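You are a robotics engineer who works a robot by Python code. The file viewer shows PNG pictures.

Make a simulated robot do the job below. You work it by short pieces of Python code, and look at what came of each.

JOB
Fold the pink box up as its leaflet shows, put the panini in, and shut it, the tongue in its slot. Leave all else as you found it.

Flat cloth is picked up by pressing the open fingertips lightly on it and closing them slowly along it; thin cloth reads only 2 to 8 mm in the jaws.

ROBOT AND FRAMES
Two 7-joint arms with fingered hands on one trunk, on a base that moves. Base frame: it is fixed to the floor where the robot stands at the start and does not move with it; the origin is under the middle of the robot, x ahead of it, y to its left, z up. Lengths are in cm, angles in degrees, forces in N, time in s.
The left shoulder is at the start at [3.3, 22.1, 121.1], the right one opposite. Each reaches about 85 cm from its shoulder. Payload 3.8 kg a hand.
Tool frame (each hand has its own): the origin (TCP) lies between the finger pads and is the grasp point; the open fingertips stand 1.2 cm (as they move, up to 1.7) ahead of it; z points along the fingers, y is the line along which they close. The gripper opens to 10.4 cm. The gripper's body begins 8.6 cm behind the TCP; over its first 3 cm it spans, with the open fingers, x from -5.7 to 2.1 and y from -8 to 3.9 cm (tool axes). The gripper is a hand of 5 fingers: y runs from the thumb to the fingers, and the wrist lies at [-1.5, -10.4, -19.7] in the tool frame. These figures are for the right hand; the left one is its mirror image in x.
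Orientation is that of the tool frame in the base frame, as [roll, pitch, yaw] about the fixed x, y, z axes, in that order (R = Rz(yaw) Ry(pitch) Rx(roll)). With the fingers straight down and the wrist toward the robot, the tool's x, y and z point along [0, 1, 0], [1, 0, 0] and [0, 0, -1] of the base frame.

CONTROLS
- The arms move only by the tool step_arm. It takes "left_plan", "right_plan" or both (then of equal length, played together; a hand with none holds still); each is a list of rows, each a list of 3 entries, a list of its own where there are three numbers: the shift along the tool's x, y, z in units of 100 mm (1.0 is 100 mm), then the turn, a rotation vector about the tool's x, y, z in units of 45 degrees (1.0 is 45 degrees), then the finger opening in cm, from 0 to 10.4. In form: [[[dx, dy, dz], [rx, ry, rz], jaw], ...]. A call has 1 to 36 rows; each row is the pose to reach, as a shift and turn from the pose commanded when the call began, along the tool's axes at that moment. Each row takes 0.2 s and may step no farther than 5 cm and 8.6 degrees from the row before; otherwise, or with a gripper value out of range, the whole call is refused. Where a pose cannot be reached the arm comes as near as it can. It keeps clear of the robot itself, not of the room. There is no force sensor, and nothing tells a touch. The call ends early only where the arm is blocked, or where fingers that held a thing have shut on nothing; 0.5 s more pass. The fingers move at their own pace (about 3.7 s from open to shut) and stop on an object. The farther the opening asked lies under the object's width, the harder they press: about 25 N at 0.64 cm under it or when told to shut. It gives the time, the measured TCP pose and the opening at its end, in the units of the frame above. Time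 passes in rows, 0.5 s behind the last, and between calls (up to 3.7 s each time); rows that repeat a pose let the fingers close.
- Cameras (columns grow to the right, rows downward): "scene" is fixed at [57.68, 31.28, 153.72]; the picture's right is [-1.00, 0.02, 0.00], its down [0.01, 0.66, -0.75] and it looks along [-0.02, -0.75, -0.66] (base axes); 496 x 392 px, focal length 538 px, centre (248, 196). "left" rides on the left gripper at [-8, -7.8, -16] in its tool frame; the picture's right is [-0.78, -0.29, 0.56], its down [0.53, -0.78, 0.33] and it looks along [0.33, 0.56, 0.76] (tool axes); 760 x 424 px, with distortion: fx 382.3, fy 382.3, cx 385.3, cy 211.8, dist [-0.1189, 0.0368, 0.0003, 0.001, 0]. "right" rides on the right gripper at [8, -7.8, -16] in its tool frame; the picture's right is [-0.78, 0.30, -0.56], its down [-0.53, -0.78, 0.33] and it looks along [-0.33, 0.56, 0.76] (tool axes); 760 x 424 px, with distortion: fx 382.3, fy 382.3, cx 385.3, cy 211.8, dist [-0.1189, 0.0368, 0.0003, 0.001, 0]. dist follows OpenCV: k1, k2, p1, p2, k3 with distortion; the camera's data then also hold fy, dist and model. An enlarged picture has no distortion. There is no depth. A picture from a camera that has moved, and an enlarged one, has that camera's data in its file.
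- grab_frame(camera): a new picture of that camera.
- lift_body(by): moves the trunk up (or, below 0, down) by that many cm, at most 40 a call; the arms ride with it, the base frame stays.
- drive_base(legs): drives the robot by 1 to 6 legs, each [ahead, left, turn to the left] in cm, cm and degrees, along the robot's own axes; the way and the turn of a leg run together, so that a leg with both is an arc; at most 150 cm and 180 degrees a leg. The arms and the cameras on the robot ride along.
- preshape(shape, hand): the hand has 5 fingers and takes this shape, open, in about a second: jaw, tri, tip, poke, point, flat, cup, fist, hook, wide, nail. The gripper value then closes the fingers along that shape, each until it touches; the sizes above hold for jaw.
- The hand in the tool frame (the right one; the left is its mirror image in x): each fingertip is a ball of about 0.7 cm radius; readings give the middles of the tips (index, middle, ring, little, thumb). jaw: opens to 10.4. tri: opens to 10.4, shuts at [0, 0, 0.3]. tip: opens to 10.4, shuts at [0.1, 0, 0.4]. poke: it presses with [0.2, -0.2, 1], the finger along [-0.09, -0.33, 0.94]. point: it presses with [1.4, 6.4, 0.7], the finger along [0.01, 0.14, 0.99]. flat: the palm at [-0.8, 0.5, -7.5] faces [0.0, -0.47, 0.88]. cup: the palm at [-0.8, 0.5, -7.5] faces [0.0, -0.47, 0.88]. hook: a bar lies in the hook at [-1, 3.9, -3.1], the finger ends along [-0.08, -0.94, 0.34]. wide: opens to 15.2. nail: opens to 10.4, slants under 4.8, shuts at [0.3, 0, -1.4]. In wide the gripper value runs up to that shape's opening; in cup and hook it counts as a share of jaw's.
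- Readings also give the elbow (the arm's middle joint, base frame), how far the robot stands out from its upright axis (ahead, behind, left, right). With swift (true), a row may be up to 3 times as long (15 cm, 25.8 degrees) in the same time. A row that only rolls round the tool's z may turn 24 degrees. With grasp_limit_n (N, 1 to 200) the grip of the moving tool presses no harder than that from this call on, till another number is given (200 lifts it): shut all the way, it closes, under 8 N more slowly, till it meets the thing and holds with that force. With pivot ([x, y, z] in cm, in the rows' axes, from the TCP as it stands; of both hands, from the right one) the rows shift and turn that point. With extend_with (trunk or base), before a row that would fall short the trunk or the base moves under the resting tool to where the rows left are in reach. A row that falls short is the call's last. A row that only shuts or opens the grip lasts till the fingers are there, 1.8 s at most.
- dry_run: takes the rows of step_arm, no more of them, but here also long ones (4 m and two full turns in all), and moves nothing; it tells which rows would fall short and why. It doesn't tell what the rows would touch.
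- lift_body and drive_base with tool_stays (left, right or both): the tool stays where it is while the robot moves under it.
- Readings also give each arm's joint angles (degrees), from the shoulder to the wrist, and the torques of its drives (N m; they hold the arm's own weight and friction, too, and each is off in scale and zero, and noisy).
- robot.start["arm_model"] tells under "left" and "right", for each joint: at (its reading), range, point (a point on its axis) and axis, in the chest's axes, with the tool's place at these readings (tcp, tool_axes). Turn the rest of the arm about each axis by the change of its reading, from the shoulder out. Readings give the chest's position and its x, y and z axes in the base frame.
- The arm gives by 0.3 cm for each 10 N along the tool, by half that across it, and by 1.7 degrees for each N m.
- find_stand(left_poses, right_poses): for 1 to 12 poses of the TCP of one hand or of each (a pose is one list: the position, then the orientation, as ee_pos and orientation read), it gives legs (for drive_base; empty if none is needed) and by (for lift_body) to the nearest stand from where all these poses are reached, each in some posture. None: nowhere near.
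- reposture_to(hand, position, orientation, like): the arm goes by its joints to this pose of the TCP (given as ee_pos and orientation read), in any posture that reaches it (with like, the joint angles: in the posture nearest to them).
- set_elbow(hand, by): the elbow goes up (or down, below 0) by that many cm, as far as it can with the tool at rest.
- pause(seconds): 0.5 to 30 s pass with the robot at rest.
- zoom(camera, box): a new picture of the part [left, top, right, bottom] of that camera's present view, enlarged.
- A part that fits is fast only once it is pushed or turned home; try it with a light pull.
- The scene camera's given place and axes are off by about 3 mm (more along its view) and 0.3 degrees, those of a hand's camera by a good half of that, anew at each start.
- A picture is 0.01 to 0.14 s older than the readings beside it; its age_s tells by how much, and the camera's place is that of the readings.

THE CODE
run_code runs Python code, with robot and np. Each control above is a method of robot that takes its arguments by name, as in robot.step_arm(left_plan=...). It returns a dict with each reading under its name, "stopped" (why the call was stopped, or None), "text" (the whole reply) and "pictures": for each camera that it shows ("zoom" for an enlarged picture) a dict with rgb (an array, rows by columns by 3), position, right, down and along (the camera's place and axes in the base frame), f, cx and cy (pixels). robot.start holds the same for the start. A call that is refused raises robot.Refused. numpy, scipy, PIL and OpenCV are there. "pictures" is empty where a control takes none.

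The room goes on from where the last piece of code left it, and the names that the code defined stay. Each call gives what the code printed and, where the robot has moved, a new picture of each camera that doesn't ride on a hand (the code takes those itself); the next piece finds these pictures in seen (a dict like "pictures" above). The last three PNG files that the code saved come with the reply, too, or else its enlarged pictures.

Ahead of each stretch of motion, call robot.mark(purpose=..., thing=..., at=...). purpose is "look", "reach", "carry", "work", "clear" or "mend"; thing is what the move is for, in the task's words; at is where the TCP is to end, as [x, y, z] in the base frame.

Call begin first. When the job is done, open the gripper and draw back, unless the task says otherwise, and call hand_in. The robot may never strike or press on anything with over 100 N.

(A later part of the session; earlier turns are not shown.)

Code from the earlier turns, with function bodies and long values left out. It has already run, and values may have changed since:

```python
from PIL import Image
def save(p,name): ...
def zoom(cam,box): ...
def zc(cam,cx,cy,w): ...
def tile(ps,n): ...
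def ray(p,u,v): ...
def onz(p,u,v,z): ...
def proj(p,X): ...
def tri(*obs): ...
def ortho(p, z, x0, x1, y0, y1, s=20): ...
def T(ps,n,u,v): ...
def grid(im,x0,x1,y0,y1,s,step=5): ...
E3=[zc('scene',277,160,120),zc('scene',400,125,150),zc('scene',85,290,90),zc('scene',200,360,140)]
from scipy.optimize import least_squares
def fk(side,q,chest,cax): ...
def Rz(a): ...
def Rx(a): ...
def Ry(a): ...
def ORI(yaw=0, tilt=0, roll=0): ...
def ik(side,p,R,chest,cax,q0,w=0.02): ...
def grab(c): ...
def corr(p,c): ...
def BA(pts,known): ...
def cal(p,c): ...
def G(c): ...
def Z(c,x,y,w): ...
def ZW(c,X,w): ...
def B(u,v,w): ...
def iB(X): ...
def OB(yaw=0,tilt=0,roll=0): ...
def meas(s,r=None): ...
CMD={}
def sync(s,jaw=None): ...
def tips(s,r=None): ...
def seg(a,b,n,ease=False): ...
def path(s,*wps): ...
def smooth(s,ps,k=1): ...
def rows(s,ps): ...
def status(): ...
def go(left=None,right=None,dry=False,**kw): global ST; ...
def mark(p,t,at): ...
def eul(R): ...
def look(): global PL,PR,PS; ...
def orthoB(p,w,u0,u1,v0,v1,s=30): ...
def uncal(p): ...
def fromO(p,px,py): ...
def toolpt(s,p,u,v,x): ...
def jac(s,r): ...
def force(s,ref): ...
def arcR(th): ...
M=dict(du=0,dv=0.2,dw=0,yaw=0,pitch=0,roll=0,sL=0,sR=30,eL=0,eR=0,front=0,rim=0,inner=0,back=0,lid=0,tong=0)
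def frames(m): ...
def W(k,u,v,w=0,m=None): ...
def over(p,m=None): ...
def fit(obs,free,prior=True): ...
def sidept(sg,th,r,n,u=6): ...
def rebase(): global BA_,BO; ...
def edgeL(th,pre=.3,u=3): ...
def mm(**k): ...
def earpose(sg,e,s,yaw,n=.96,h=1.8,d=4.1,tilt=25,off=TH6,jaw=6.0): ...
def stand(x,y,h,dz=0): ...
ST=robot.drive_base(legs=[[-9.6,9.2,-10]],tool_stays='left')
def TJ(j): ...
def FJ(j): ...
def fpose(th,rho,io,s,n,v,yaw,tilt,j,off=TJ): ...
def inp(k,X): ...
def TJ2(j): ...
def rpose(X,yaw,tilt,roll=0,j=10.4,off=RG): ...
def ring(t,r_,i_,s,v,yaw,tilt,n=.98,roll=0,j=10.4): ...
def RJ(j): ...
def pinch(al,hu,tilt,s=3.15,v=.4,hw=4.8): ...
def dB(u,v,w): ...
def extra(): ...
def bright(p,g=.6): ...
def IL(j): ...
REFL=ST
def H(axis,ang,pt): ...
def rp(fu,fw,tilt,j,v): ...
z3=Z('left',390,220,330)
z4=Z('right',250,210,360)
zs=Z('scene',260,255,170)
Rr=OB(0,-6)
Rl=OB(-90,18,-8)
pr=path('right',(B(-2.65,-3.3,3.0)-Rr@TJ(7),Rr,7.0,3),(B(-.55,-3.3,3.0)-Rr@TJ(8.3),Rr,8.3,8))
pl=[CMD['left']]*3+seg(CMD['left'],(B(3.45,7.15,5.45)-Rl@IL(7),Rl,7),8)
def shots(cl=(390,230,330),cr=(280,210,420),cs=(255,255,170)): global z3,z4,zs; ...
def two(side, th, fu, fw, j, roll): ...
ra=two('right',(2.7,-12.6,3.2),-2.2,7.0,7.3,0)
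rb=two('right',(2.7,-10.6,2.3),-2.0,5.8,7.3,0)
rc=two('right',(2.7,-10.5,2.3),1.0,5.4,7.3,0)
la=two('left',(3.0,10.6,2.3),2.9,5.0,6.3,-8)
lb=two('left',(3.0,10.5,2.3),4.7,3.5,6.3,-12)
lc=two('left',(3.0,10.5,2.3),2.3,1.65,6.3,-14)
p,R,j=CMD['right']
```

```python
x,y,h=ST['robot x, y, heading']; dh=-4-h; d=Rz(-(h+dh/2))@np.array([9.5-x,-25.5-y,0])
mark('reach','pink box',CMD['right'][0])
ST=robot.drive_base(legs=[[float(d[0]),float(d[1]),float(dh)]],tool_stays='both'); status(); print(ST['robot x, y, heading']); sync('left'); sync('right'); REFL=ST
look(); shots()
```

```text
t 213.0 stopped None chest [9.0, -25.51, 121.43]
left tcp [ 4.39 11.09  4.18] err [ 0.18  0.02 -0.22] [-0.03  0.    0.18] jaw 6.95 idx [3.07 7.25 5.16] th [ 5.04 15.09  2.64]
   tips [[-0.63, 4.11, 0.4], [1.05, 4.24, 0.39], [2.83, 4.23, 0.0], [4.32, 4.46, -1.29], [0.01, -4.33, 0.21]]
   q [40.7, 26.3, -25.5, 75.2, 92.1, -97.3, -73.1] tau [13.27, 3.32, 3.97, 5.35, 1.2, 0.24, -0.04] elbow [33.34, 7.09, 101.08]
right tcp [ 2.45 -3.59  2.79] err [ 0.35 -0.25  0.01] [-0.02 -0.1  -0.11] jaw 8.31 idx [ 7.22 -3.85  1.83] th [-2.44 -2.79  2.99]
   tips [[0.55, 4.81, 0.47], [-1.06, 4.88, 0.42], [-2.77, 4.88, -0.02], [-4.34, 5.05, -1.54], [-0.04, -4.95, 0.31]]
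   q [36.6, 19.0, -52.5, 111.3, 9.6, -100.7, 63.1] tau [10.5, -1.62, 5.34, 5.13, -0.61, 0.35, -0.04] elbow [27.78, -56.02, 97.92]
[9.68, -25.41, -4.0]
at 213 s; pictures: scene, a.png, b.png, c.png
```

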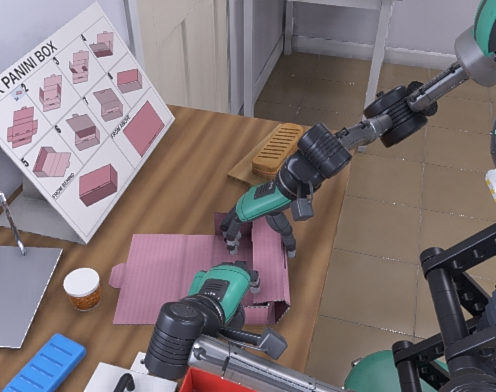

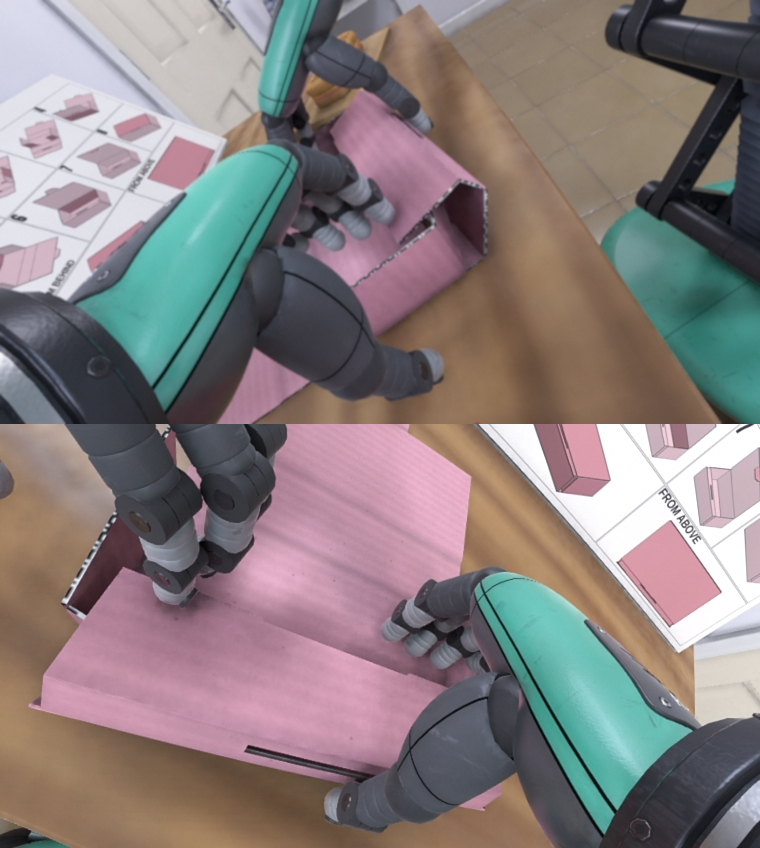

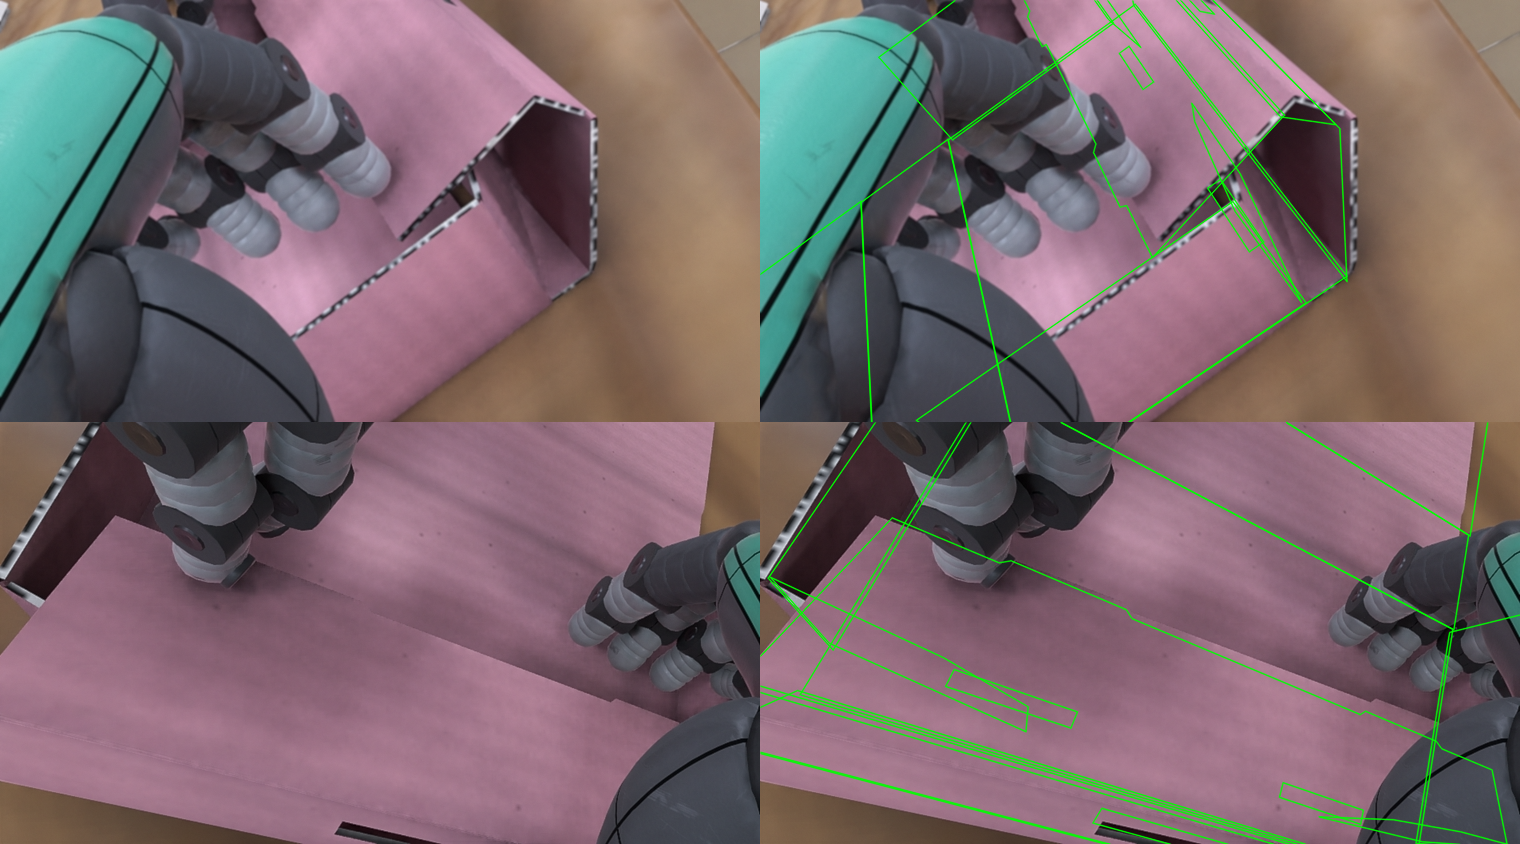

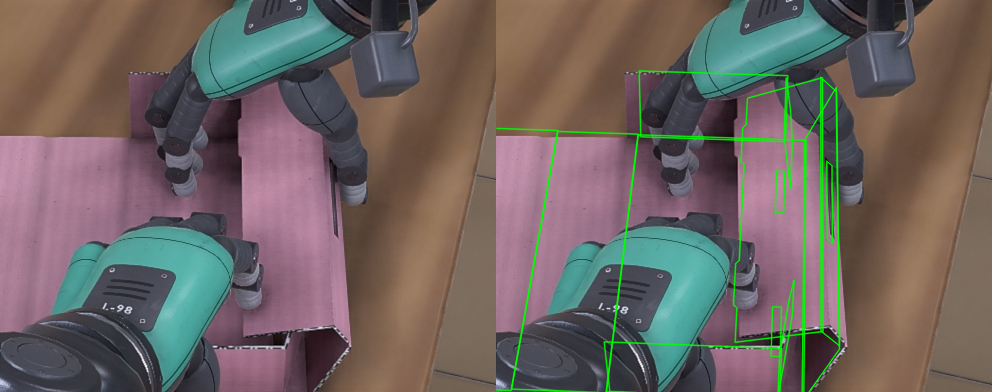

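```python
M.update(front=63,yaw=2.5,du=.3)
fit([('lid',(25.08,9.77),PS,(112,323.5)),('lid',(25.08,-9.77),PS,(133,234)),('lid',(25.08,-9.77),PR,(471,477-424)),('front',(0,9.72,-.09),z3,(593,270)),
('rim',(-6.35,9.43,-.09),z3,(534,100)),('front',(-4.85,9.72,-.09),z3,(594,119)),('rim',(-6.35,9.43,-.18),PR,(43,675-424)),('front',(-4.85,9.72,-.18),PR,(29,707-424)),
('sL',(1.27,14.53,-.09),z3,(476,204)),('sL',(1.27,14.53,-.09),PR,(63,602-424)),('rim',(-5.35,2.9,-.18),z4,(335,835-422)),('inner',(-11.05,9.1,-.18),z4,(115,516-422)),
('sR',(10.25,-14.53),zs,(129,73)),('sL',(1.27,14.53,-.09),zs,(286,348)),('front',(-4.85,-9.72,-.18),PR,(485,810-424)),('inner',(-11.25,-3.8,-.18),z4,(616,699-422)),('rim',(-6.35,9.43,-.18),zs,(333,325))],['du','dv','yaw','sL','sR','front','rim','inner'])
rebase(); print(iB(tips('right'))); print(iB(tips('left')))
Rr=OB(0,-12)
def rf(fu,fw,j,v=-4.0,R=Rr): return (B(fu,v,fw)-R@FJ(j),R,j)
pr=path('right',(*rf(7.1,1.3,8.5),3),(*rf(7.1,.15,8.5),4))
mark('mend','base of the pink box',pr[-1][0]); go(right=pr); print(force('right',REFL))
pr=[rf(7.1,.15,j) for j in np.linspace(8.15,6.35,6)]+[rf(7.1,.15,6.35)]*2
p,R,j=CMD['left']
la=two('left',(3.0,11.8,3.6),4.4,6.6,5.3,-10); print(two.last)
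pl=path('left',(p+dB(.3,0,1.5),None,None,2),(*la,6,1))
mark('mend','front wall of the pink box',pr[-1][0]); go(left=pl,right=pr); extra(); print(force('left',REFL),force('right',REFL)); look()
M.update(front=92,rim=55,inner=62); shots()
```

```text
{'du': 0.37, 'dv': -0.08, 'yaw': 2.38, 'sL': 83.51, 'sR': 79.45, 'front': 66.17, 'rim': 57.88, 'inner': 71.55} res [0.14 0.1  0.05 0.22 0.01 0.08 0.11 0.11 0.04 0.09 0.07 0.13 0.05 0.1  0.12 0.03 0.19]
[ 52.17 -27.53  85.18] -1.3900661764161573
[[ 6.68 -4.05  1.83]
 [ 6.42 -5.64  1.87]
 [ 6.11 -7.32  2.31]
 [ 6.09 -8.92  3.8 ]
 [-2.92 -2.59  2.99]]
[[ 3.    7.21  5.16]
 [ 4.59  6.68  4.99]
 [ 6.38  6.36  5.12]
 [ 8.02  6.14  6.2 ]
 [ 5.3  14.96  2.64]]
t 214.9 stopped None chest [8.99, -25.33, 121.34]
left tcp [ 4.47 11.03  4.25] err [-0.01  0.04  0.07] [0. 0. 0.] jaw 6.95 idx [2.99 7.25 5.23] th [ 5.29 15.    2.71]
   tips [[-0.63, 4.11, 0.4], [1.05, 4.24, 0.39], [2.83, 4.23, 0.0], [4.32, 4.46, -1.29], [0.01, -4.33, 0.21]]
   q [40.6, 26.3, -25.5, 75.1, 92.1, -97.3, -73.1] tau [13.65, 2.37, 4.31, 5.16, 1.14, 0.17, -0.09] elbow [33.38, 7.22, 100.88]
right tcp [ 2.21 -3.83  2.21] err [-0.07  0.18  0.65] [ 0.17 -1.4   0.09] jaw 8.37 idx [ 7.07 -3.16  0.91] th [-2.85 -3.85  2.84]
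   tips [[0.65, 5.01, 0.39], [-1.09, 4.91, 0.25], [-2.77, 5.06, 0.01], [-4.28, 4.95, -1.46], [-0.01, -5.09, 0.31]]
   q [37.8, 20.7, -49.9, 108.2, 19.7, -95.4, 50.6] tau [5.92, 1.11, 2.92, 2.19, 0.03, -0.1, -0.02] elbow [28.0, -57.29, 98.49]
[-0.07 -0.37 10.93]
(np.float64(-71.3), np.float64(25.7), array([4.4 , 5.77, 6.6 ]))
t 217.7 stopped None chest [9.07, -25.29, 121.29]
left tcp [4.14 8.97 5.42] err [ 0.14 -0.03  0.06] [ 0.04 -0.1   0.09] jaw 5.35 idx [4.56 5.77 6.59] th [ 3.16 11.69  3.7 ]
   tips [[-0.57, 3.35, 0.42], [1.17, 3.51, 0.35], [2.69, 3.5, 0.05], [4.34, 3.55, -1.24], [-0.01, -3.35, 0.3]]
   q [20.3, 29.5, -13.8, 98.0, 88.1, -72.8, -52.1] tau [10.2, 3.05, 3.37, 6.15, 1.31, 0.05, 0.01] elbow [25.1, 9.59, 97.27]
right tcp [ 3.36 -3.69  1.86] err [0.03 0.31 0.52] [ 0.16 -1.6   0.09] jaw 5.99 idx [ 7.32 -3.02  0.71] th [-0.03 -3.71  2.23]
   tips [[0.66, 4.1, 0.42], [-1.02, 3.86, 0.42], [-2.79, 3.68, -0.01], [-4.24, 3.81, -1.23], [-0.02, -3.4, 0.25]]
   q [38.6, 20.2, -49.6, 106.0, 19.8, -93.9, 49.6] tau [5.46, 1.05, 2.48, 0.69, 0.38, -0.82, -0.16] elbow [28.45, -56.85, 98.8]
{} []
[1.51 1.5  1.33] [ 2.22  1.18 12.19]
at 218 s; pictures: scene, a.png, b.png, c.png
```

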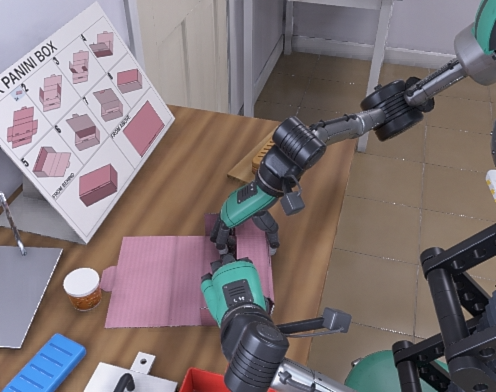

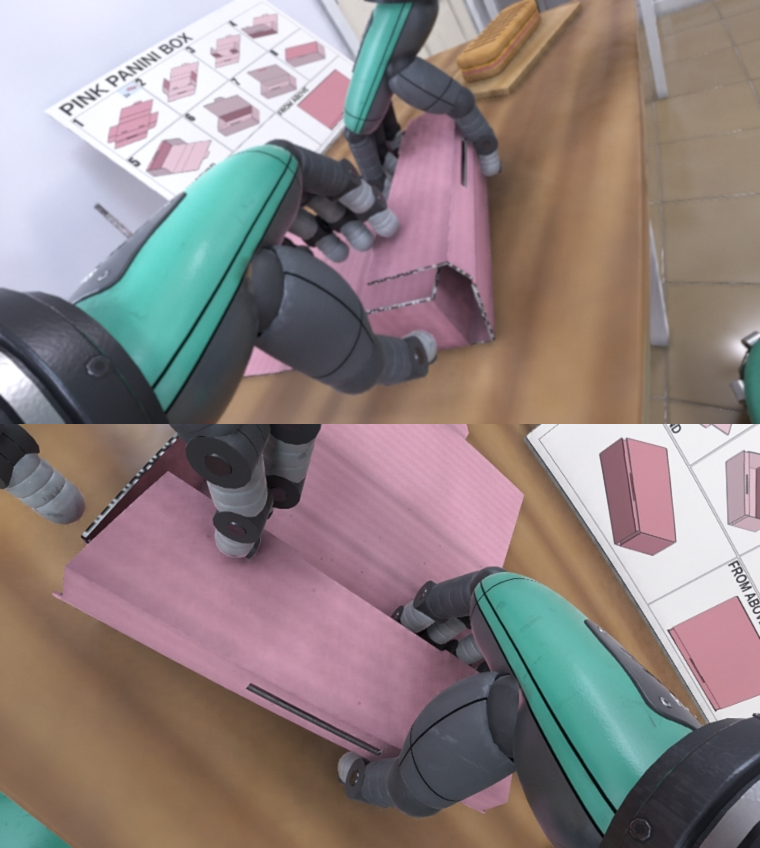

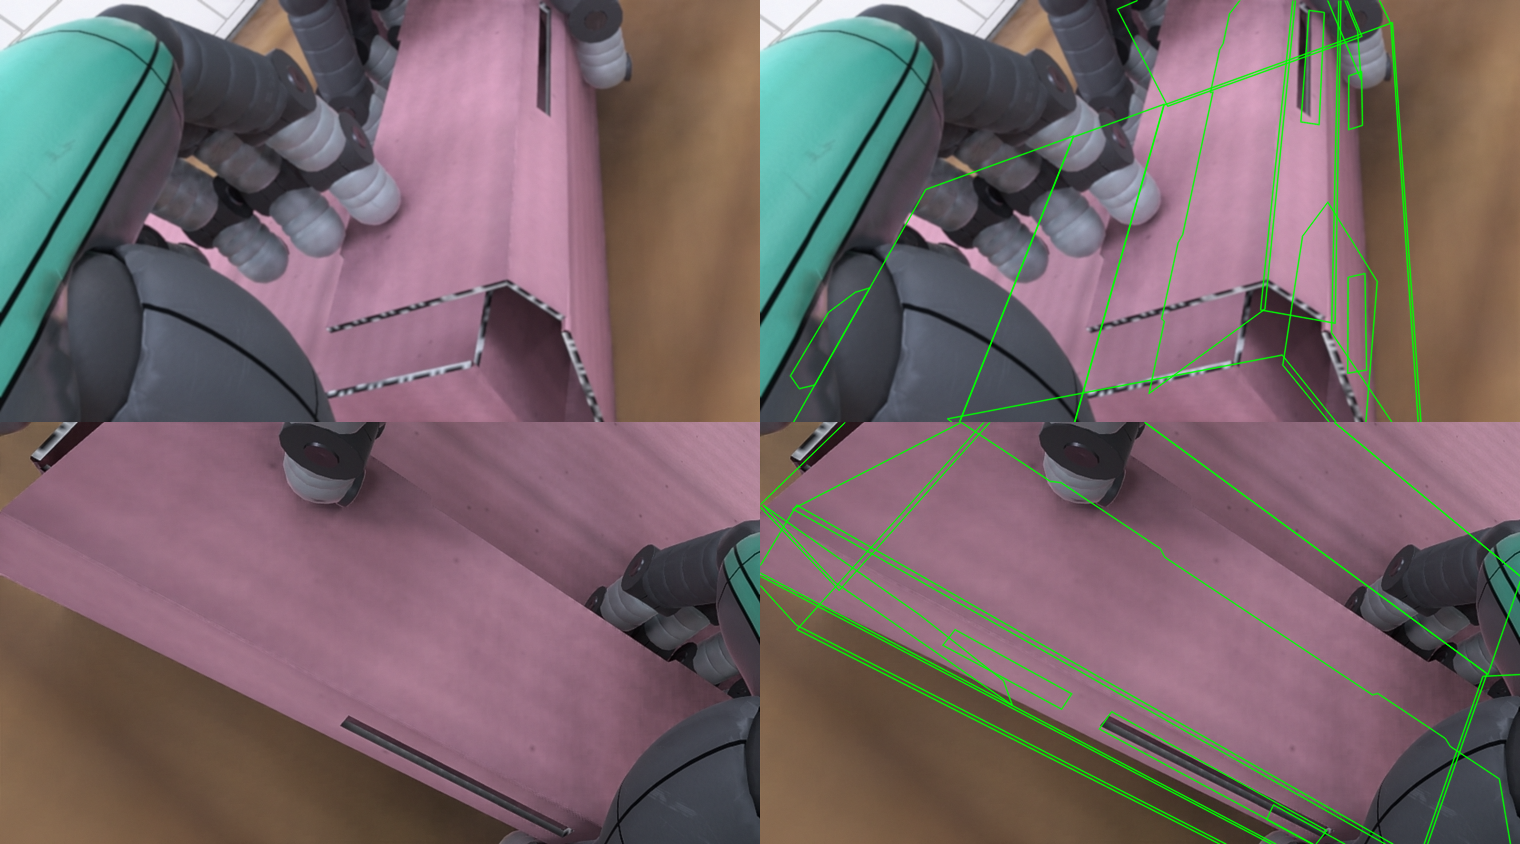

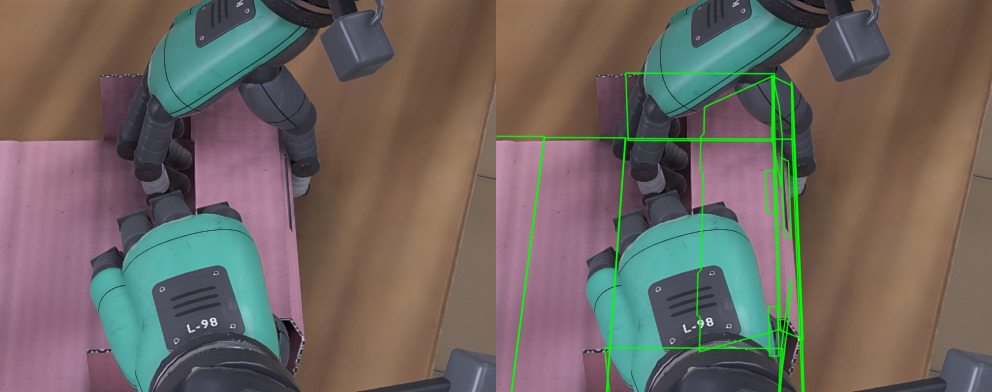

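```python
M.update(front=83,rim=50,inner=45,du=1.4)
fit([('lid',(25.08,9.77),PS,(104,327)),('lid',(25.08,-9.77),PS,(123,237)),('lid',(25.08,-9.77),PR,(524,495-424)),('front',(0,9.72,-.09),PL,(492,340)),
('rim',(-6.35,9.43,-.09),z3,(508,285)),('front',(-4.85,9.72,-.09),z3,(566,328)),('rim',(-6.35,9.43,-.18),PR,(65,566-424)),('front',(-4.85,9.72,-.18),PR,(53,594-424)),
('sL',(1.27,14.53,-.09),z3,(476,364)),('sL',(1.27,14.53,-.09),PR,(83,536-424)),('rim',(-5.35,2.9,-.18),z4,(340,724-422)),('inner',(-11.05,9.1,-.18),PR,(168,472-424)),('inner',(-11.05,9.1,-.09),z3,(328,330)),
('sR',(10.25,-14.53),zs,(100,76)),('sL',(10.25,14.53,-.09),zs,(87,352)),('front',(-4.85,-9.72,-.18),PR,(484,813-424)),('rim',(-5.35,2.9,-.18),z3,(551,117)),('rim',(-5.35,-2.9,-.18),z4,(567,836-422))],['du','dv','yaw','sL','sR','front','rim','inner'])
rebase(); print(iB(tips('right'))); print(iB(tips('left')),inp('inner',tips('left')[0])); print([iB(W('inner',-s,0)) for s in (6.35,11.05)], W('tong',27.3,1.83))
zj=Z('scene',85,290,90); Image.fromarray(tile([E3[2],zj],2)).save('a.png')
Image.fromarray(tile([over(z3),over(z4)],1)).save('b.png')
```

```text
{'du': 1.41, 'dv': -0.02, 'yaw': 1.68, 'sL': 83.99, 'sR': 79.4, 'front': 81.36, 'rim': 31.45, 'inner': 71.12} res [0.18 0.07 0.09 0.24 0.05 0.11 0.12 0.1  0.1  0.1  0.12 0.12 0.07 0.07 0.06 0.05 0.05 0.05]
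[ 53.58 -27.59  85.18] 0.2883801230889578
[[ 5.81 -3.16  0.71]
 [ 5.53 -4.84  0.75]
 [ 5.38 -6.6   1.2 ]
 [ 5.69 -8.07  2.37]
 [-1.55 -3.65  2.23]]
[[ 3.31  5.7   6.59]
 [ 5.03  5.98  6.45]
 [ 6.51  6.45  6.48]
 [ 8.16  7.36  7.39]
 [ 2.09 11.65  3.7 ]] [-9.77  5.7  -0.82]
[array([-0.15, -0.  ,  6.  ]), array([ 4.54, -0.  ,  5.68])] [ 80.87 -25.62  85.18]
at 218 s; pictures: a.png, b.png
```

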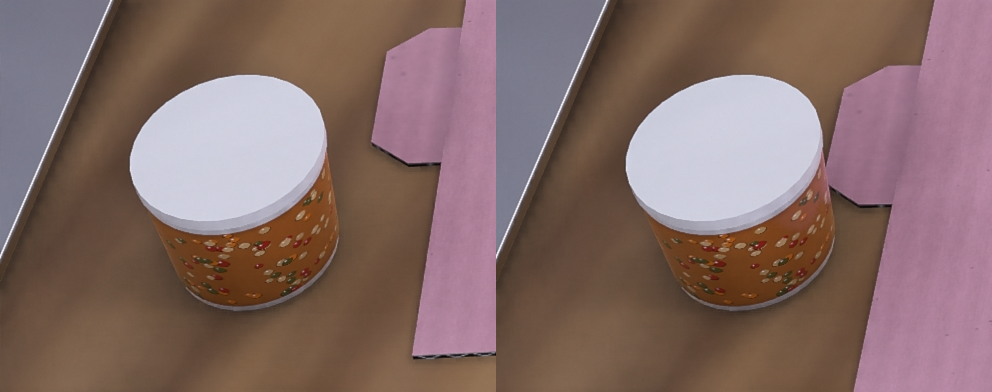

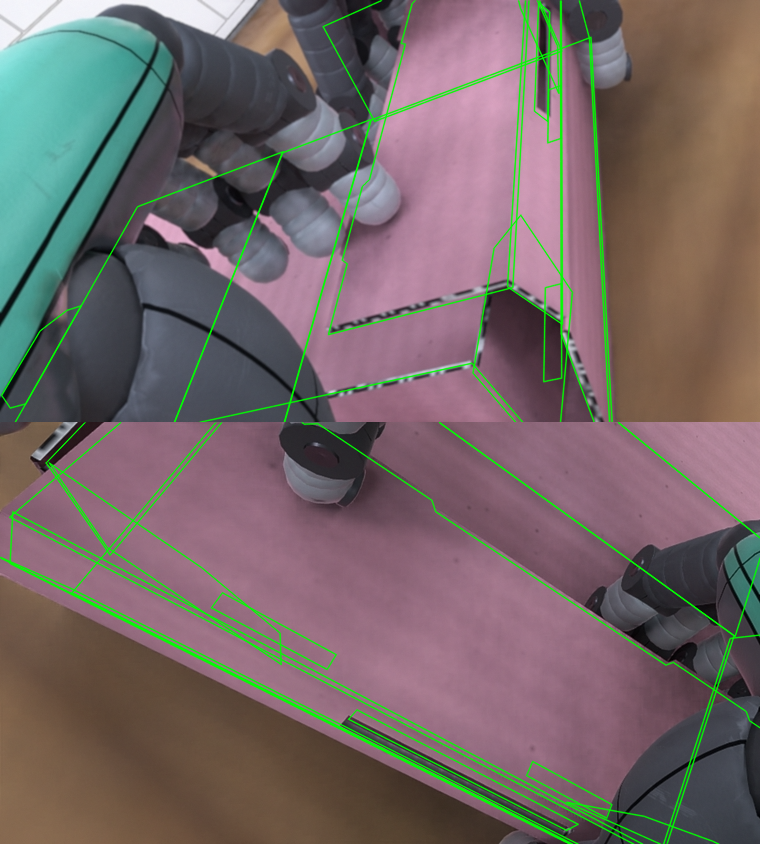

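```python
pl=[]
for th,fu,fw,ro in [((2.4,11.3,3.4),3.5,6.3,-10),((2.7,10.9,3.1),3.77,5.85,-10),((2.9,10.7,2.9),3.95,5.35,-11),((3.0,10.65,2.7),4.1,4.85,-11),((3.0,10.65,2.6),4.15,4.35,-12),((3.0,10.65,2.5),4.15,3.85,-12),((3.0,10.65,2.4),4.07,3.35,-13),((3.0,10.65,2.3),3.92,2.9,-13)]:
    pl.append(two('left',th,fu,fw,5.3,ro))
print(two.last)
pl2=[two('left',(3.0,10.65,2.2),fu,fw,5.3,-14) for fu,fw in [(3.55,2.15),(2.95,1.6),(2.3,1.35)]]; print(two.last)
d=robot.dry_run(left_plan=rows('left',pl+pl2))['text']; print(d)
if d.startswith('every row'):
    mark('work','inner wall of the pink box',pl[-1][0]); go(left=pl); extra(); print(force('left',REFL),force('right',REFL)); look()
    M.update(front=86,rim=60,inner=90,sL=89); shots((420,230,330),(250,180,420))
```

```text
(np.float64(-77.3), np.float64(4.5), array([3.92, 3.86, 2.9 ]))
(np.float64(-90.9), np.float64(-7.8), array([2.3 , 3.86, 1.35]))
every row is in reach
left fingertips at the last pose, as now bent (base frame): [[55.9, -23.7, 86.6], [57.7, -23.8, 86.1], [59.2, -23.8, 86.2], [61.1, -24.0, 86.9], [56.6, -17.0, 87.5]]
t 220.0 stopped None chest [9.06, -25.3, 121.29]
left tcp [3.99 7.42 2.92] err [0.17 0.09 0.06] [-0.21 -0.   -0.16] jaw 5.28 idx [4.01 4.09 2.91] th [ 3.19 10.64  2.36]
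   tips [[-0.62, 3.25, 0.43], [1.05, 3.41, 0.37], [2.69, 3.5, 0.05], [4.34, 3.55, -1.24], [-0.01, -3.35, 0.3]]
   q [36.5, 26.7, -29.0, 88.6, 75.5, -83.4, -40.3] tau [11.95, 2.56, 3.75, 5.5, 0.82, 0.44, -0.02] elbow [31.64, 7.46, 99.95]
right tcp [ 1.87 -3.75  1.84] err [0.06 0.28 0.5 ] [ 0.27 -1.51  0.19] jaw 6.19 idx [ 5.66 -3.21  0.81] th [-2.   -3.63  2.2 ]
   tips [[0.63, 3.9, 0.33], [-1.1, 3.97, 0.25], [-2.79, 3.94, 0.04], [-4.36, 4.05, -1.19], [0.02, -3.87, 0.35]]
   q [38.6, 20.2, -49.5, 105.9, 19.9, -93.8, 49.6] tau [5.13, 1.55, 2.37, 1.51, 0.43, -0.99, -0.18] elbow [28.45, -56.85, 98.8]
{} []
[-0.94  1.35  2.4 ] [ 3.67  1.63 10.94]
at 220 s; pictures: scene, a.png, b.png, c.png
```

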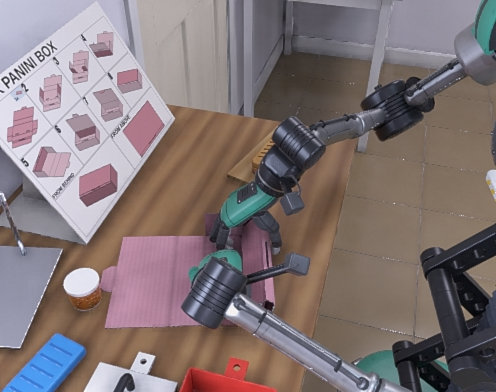

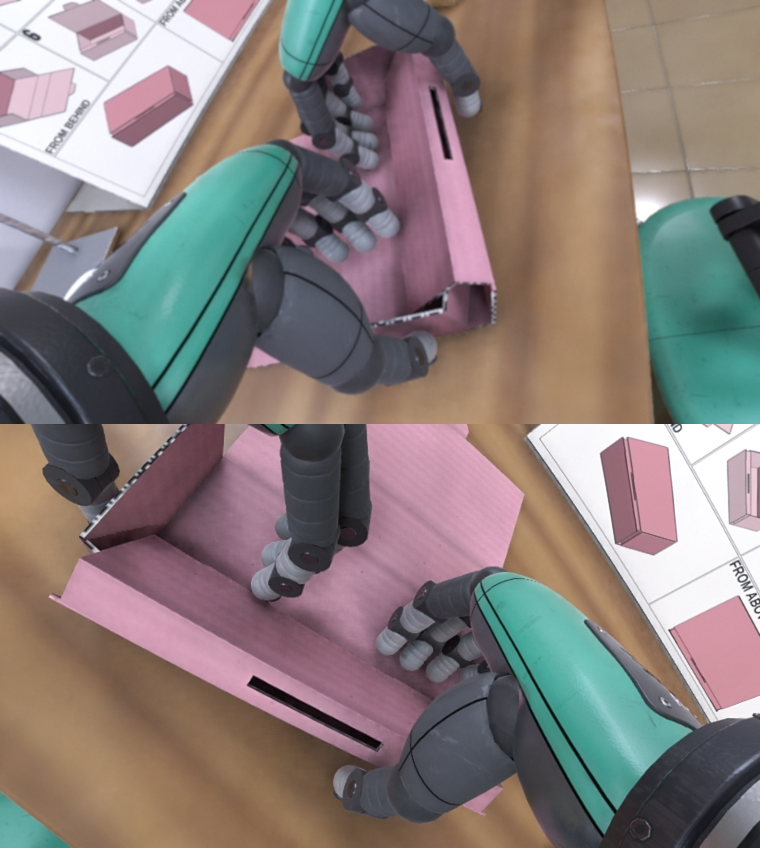

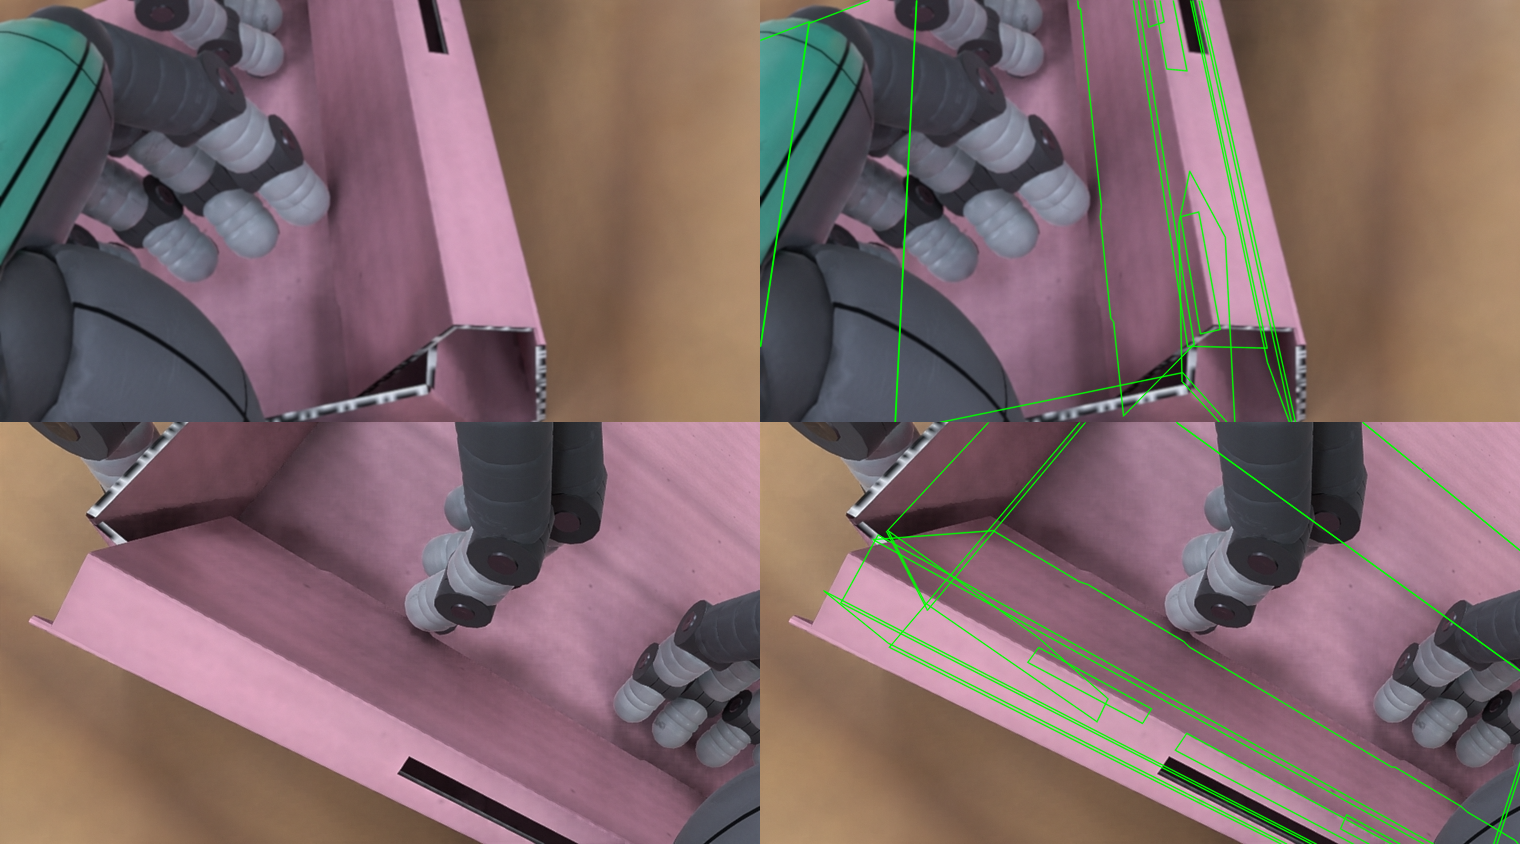

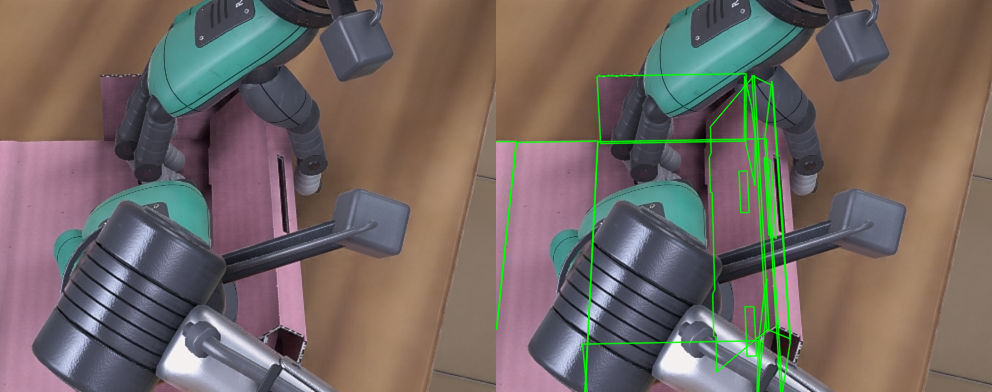

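```python
p,R,j=CMD['right']
pr=path('right',(p+dB(.1,0,-.1),None,5.1,5),(p+dB(.1,0,-.1),None,5.1,1))
pl=path('left',(*two('left',(2.9,10.4,2.3),3.7,2.95,5.3,-13),5))
mark('work','front wall of the pink box',pr[-1][0]); go(left=pl,right=pr); extra(); print(force('left',REFL),force('right',REFL)); look()
M.update(front=90,rim=55,inner=90,sL=88); shots((420,230,330),(250,180,420))
```

```text
t 221.7 stopped None chest [8.97, -25.35, 121.32]
left tcp [3.72 7.17 2.99] err [0.06 0.1  0.1 ] [-0.17 -0.09  0.04] jaw 5.31 idx [3.7  3.84 3.  ] th [ 2.91 10.51  2.36]
   tips [[-0.62, 3.25, 0.43], [1.05, 3.41, 0.37], [2.69, 3.5, 0.05], [4.34, 3.55, -1.24], [-0.04, -3.48, 0.34]]
   q [36.8, 26.4, -29.1, 88.2, 75.9, -83.5, -41.0] tau [12.62, 2.16, 4.22, 5.45, 1.01, 0.48, -0.12] elbow [31.96, 6.96, 99.6]
right tcp [ 1.76 -3.87  1.62] err [-0.15  0.16  0.38] [ 0.18 -0.8   0.19] jaw 4.81 idx [ 4.35 -3.23  0.76] th [-1.55 -3.78  1.98]
   tips [[0.7, 2.69, 0.35], [-1.07, 3.0, 0.35], [-2.79, 3.35, -0.03], [-4.18, 3.49, -1.26], [0.0, -3.32, 0.29]]
   q [38.6, 20.0, -49.7, 105.5, 20.2, -94.3, 49.5] tau [7.98, 0.79, 4.08, 2.4, -0.49, 0.32, 0.01] elbow [28.42, -56.76, 98.74]
{} []
[-1.15  1.33  1.31] [-2.54 -0.18  8.61]
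at 222 s; pictures: scene, a.png, b.png, c.png
```

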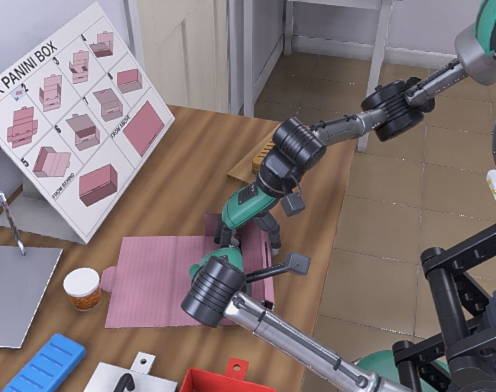

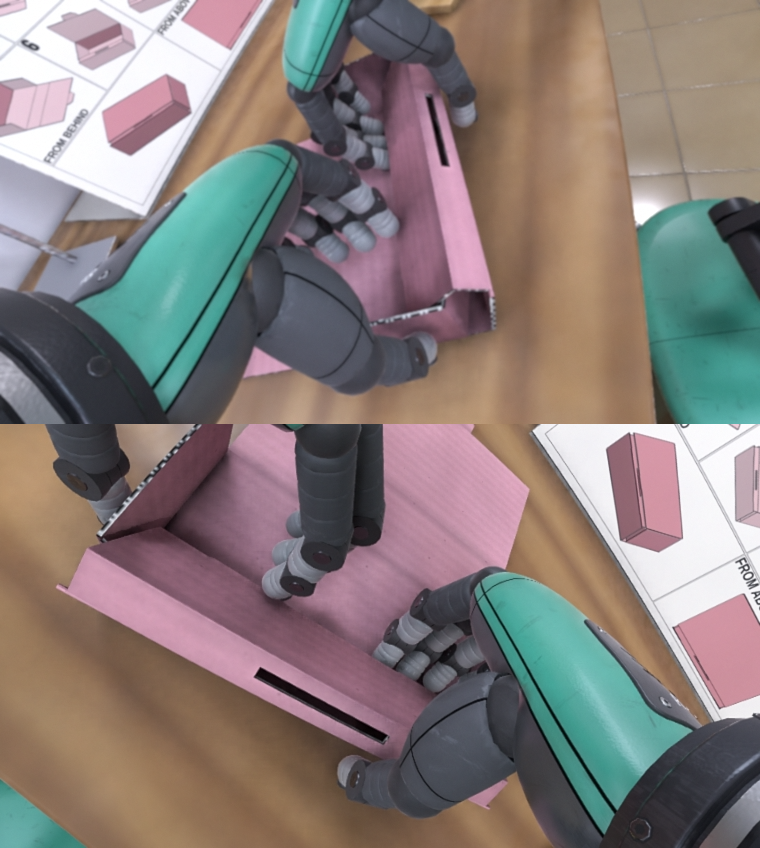

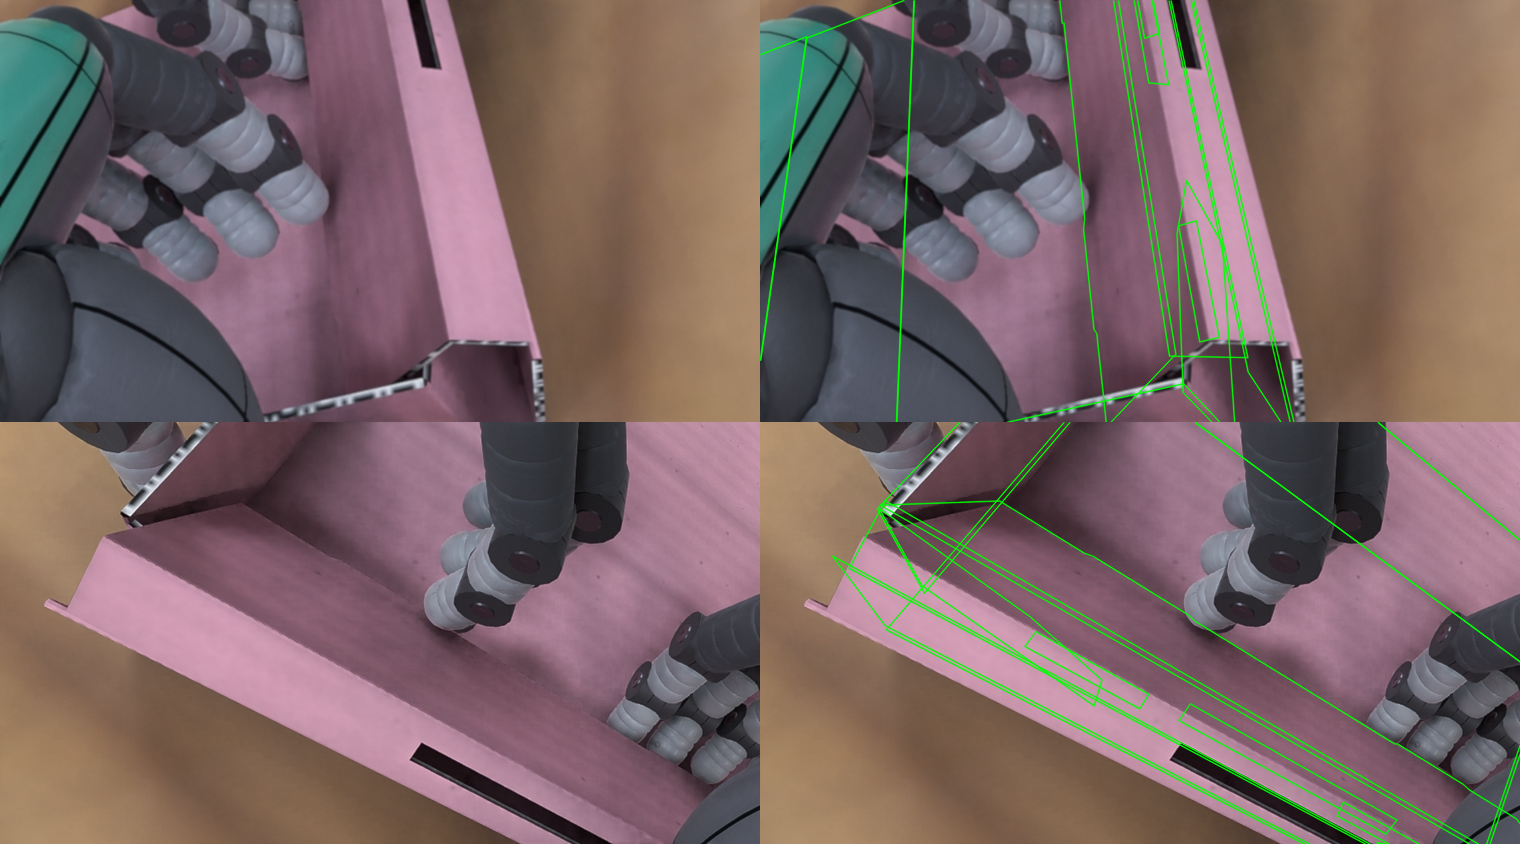

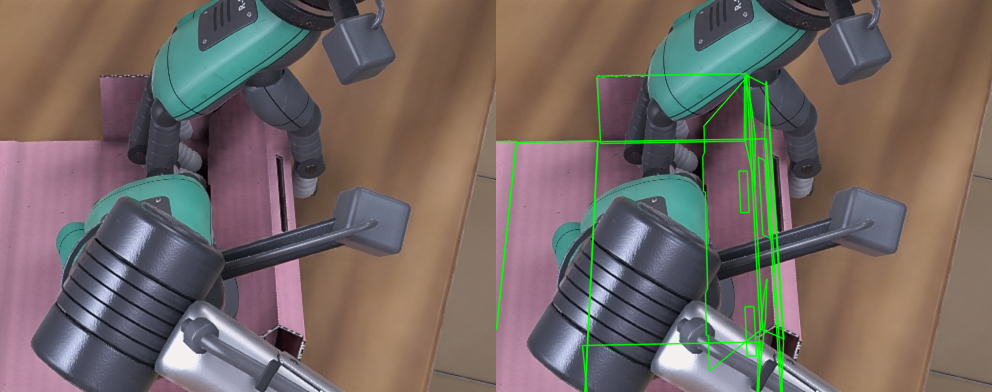

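```python
pl=[two('left',(2.9,10.4,2.3),fu,fw,5.3,ro) for fu,fw,ro in [(3.5,2.8,-16),(3.3,2.65,-19),(3.08,2.5,-22),(2.85,2.38,-25),(2.6,2.28,-28),(2.38,2.2,-30)]]; print(two.last, iB(pl[-1][0]+pl[-1][1]@[2.69,3.5,.05]))
d=robot.dry_run(left_plan=rows('left',pl))['text']; print(d)
if d.startswith('every row'):
    mark('work','inner wall of the pink box',pl[-1][0]); go(left=pl); extra(); print(force('left',REFL),force('right',REFL)); look()
    M.update(front=90,rim=60,inner=118,sL=88); shots((420,230,330),(250,180,420))
```

```text
(np.float64(-89.7), np.float64(-2.8), array([2.38, 3.54, 2.2 ])) [5.39 3.53 0.83]
every row is in reach
left fingertips at the last pose, as now bent (base frame): [[56.0, -24.0, 87.4], [57.5, -24.0, 86.6], [59.0, -24.0, 86.1], [61.0, -24.1, 86.4], [56.5, -17.1, 87.6]]
t 223.6 stopped None chest [8.98, -25.37, 121.32]
left tcp [3.23 6.92 2.46] err [ 0.17 -0.03  0.07] [ 0.11 -0.15  0.22] jaw 5.31 idx [2.51 3.67 2.23] th [ 3.   10.4   2.36]
   tips [[-0.62, 3.25, 0.43], [1.05, 3.41, 0.37], [2.69, 3.5, 0.05], [4.34, 3.55, -1.24], [-0.04, -3.48, 0.34]]
   q [51.6, 16.5, -36.2, 61.4, 80.4, -100.8, -46.3] tau [14.56, 0.91, 3.44, 6.13, 1.21, -0.36, -0.14] elbow [37.55, 1.5, 103.29]
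right tcp [ 1.77 -3.74  1.82] err [-0.14  0.29  0.58] [ 0.28 -1.11  0.19] jaw 5.12 idx [ 5.02 -3.19  0.81] th [-1.54 -3.65  2.16]
   tips [[0.63, 3.37, 0.38], [-1.13, 3.27, 0.42], [-2.79, 3.35, -0.03], [-4.18, 3.49, -1.26], [0.0, -3.32, 0.29]]
   q [38.6, 20.0, -49.6, 105.9, 20.1, -94.2, 49.6] tau [6.93, 1.25, 3.34, 0.61, -0.47, 0.04, -0.06] elbow [28.42, -56.76, 98.74]
{} []
[ 1.79 -0.12 -1.27] [-3.14  0.37 12.63]
at 224 s; pictures: scene, a.png, b.png, c.png
```

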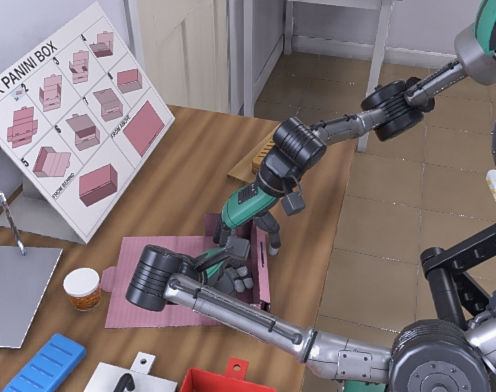

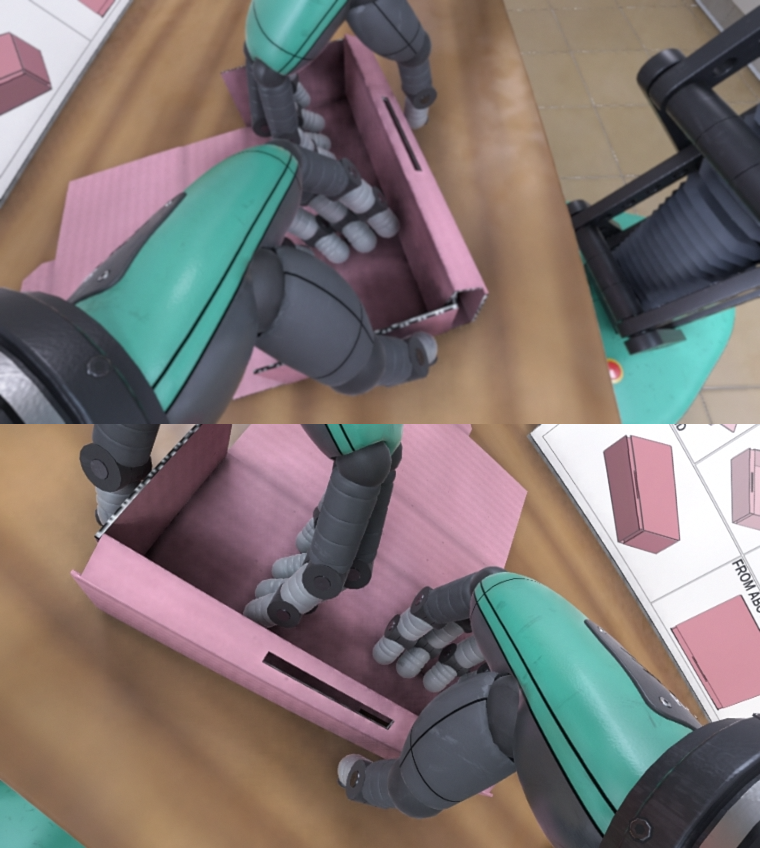

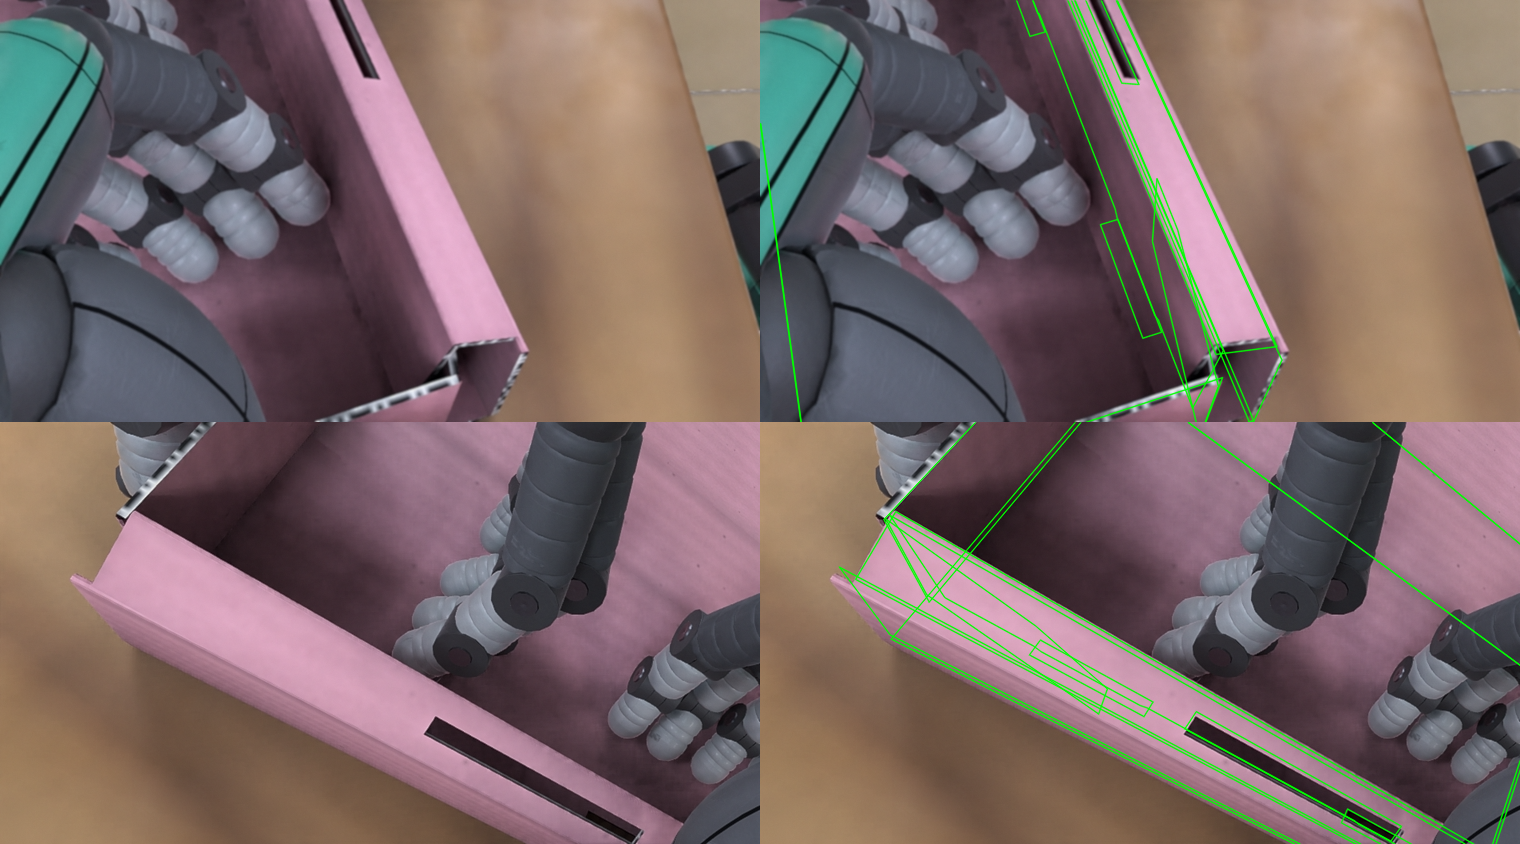

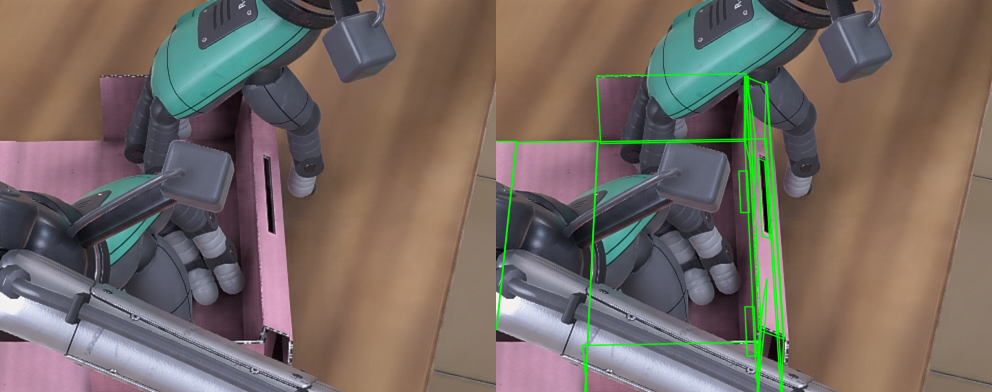

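```python
look()
print(M)
for s in ('left','right'):
    print(s, iB(CMD[s][0]), CMD[s][2])
    print(tips(s))
```

```text
{'du': 0, 'dv': 0, 'dw': 0, 'yaw': 0, 'pitch': 0, 'roll': 0, 'sL': 88, 'sR': 79.40382459971002, 'eL': 82.37188040116617, 'eR': 85, 'front': 90, 'rim': 60, 'inner': 118, 'back': 0, 'lid': 0, 'tong': 0}
left [3.07 6.94 2.39] 5.3
[[ 56.07 -23.91  87.41]
 [ 57.55 -24.01  86.62]
 [ 59.14 -24.05  86.08]
 [ 61.21 -24.09  86.37]
 [ 56.53 -17.17  87.54]]
right [ 1.91 -4.03  1.24] 5.1
[[ 58.62 -30.75  85.99]
 [ 58.48 -32.51  85.96]
 [ 58.61 -34.18  86.38]
 [ 58.95 -35.58  87.56]
 [ 52.06 -31.25  87.34]]
at 224 s; pictures: a.png
```

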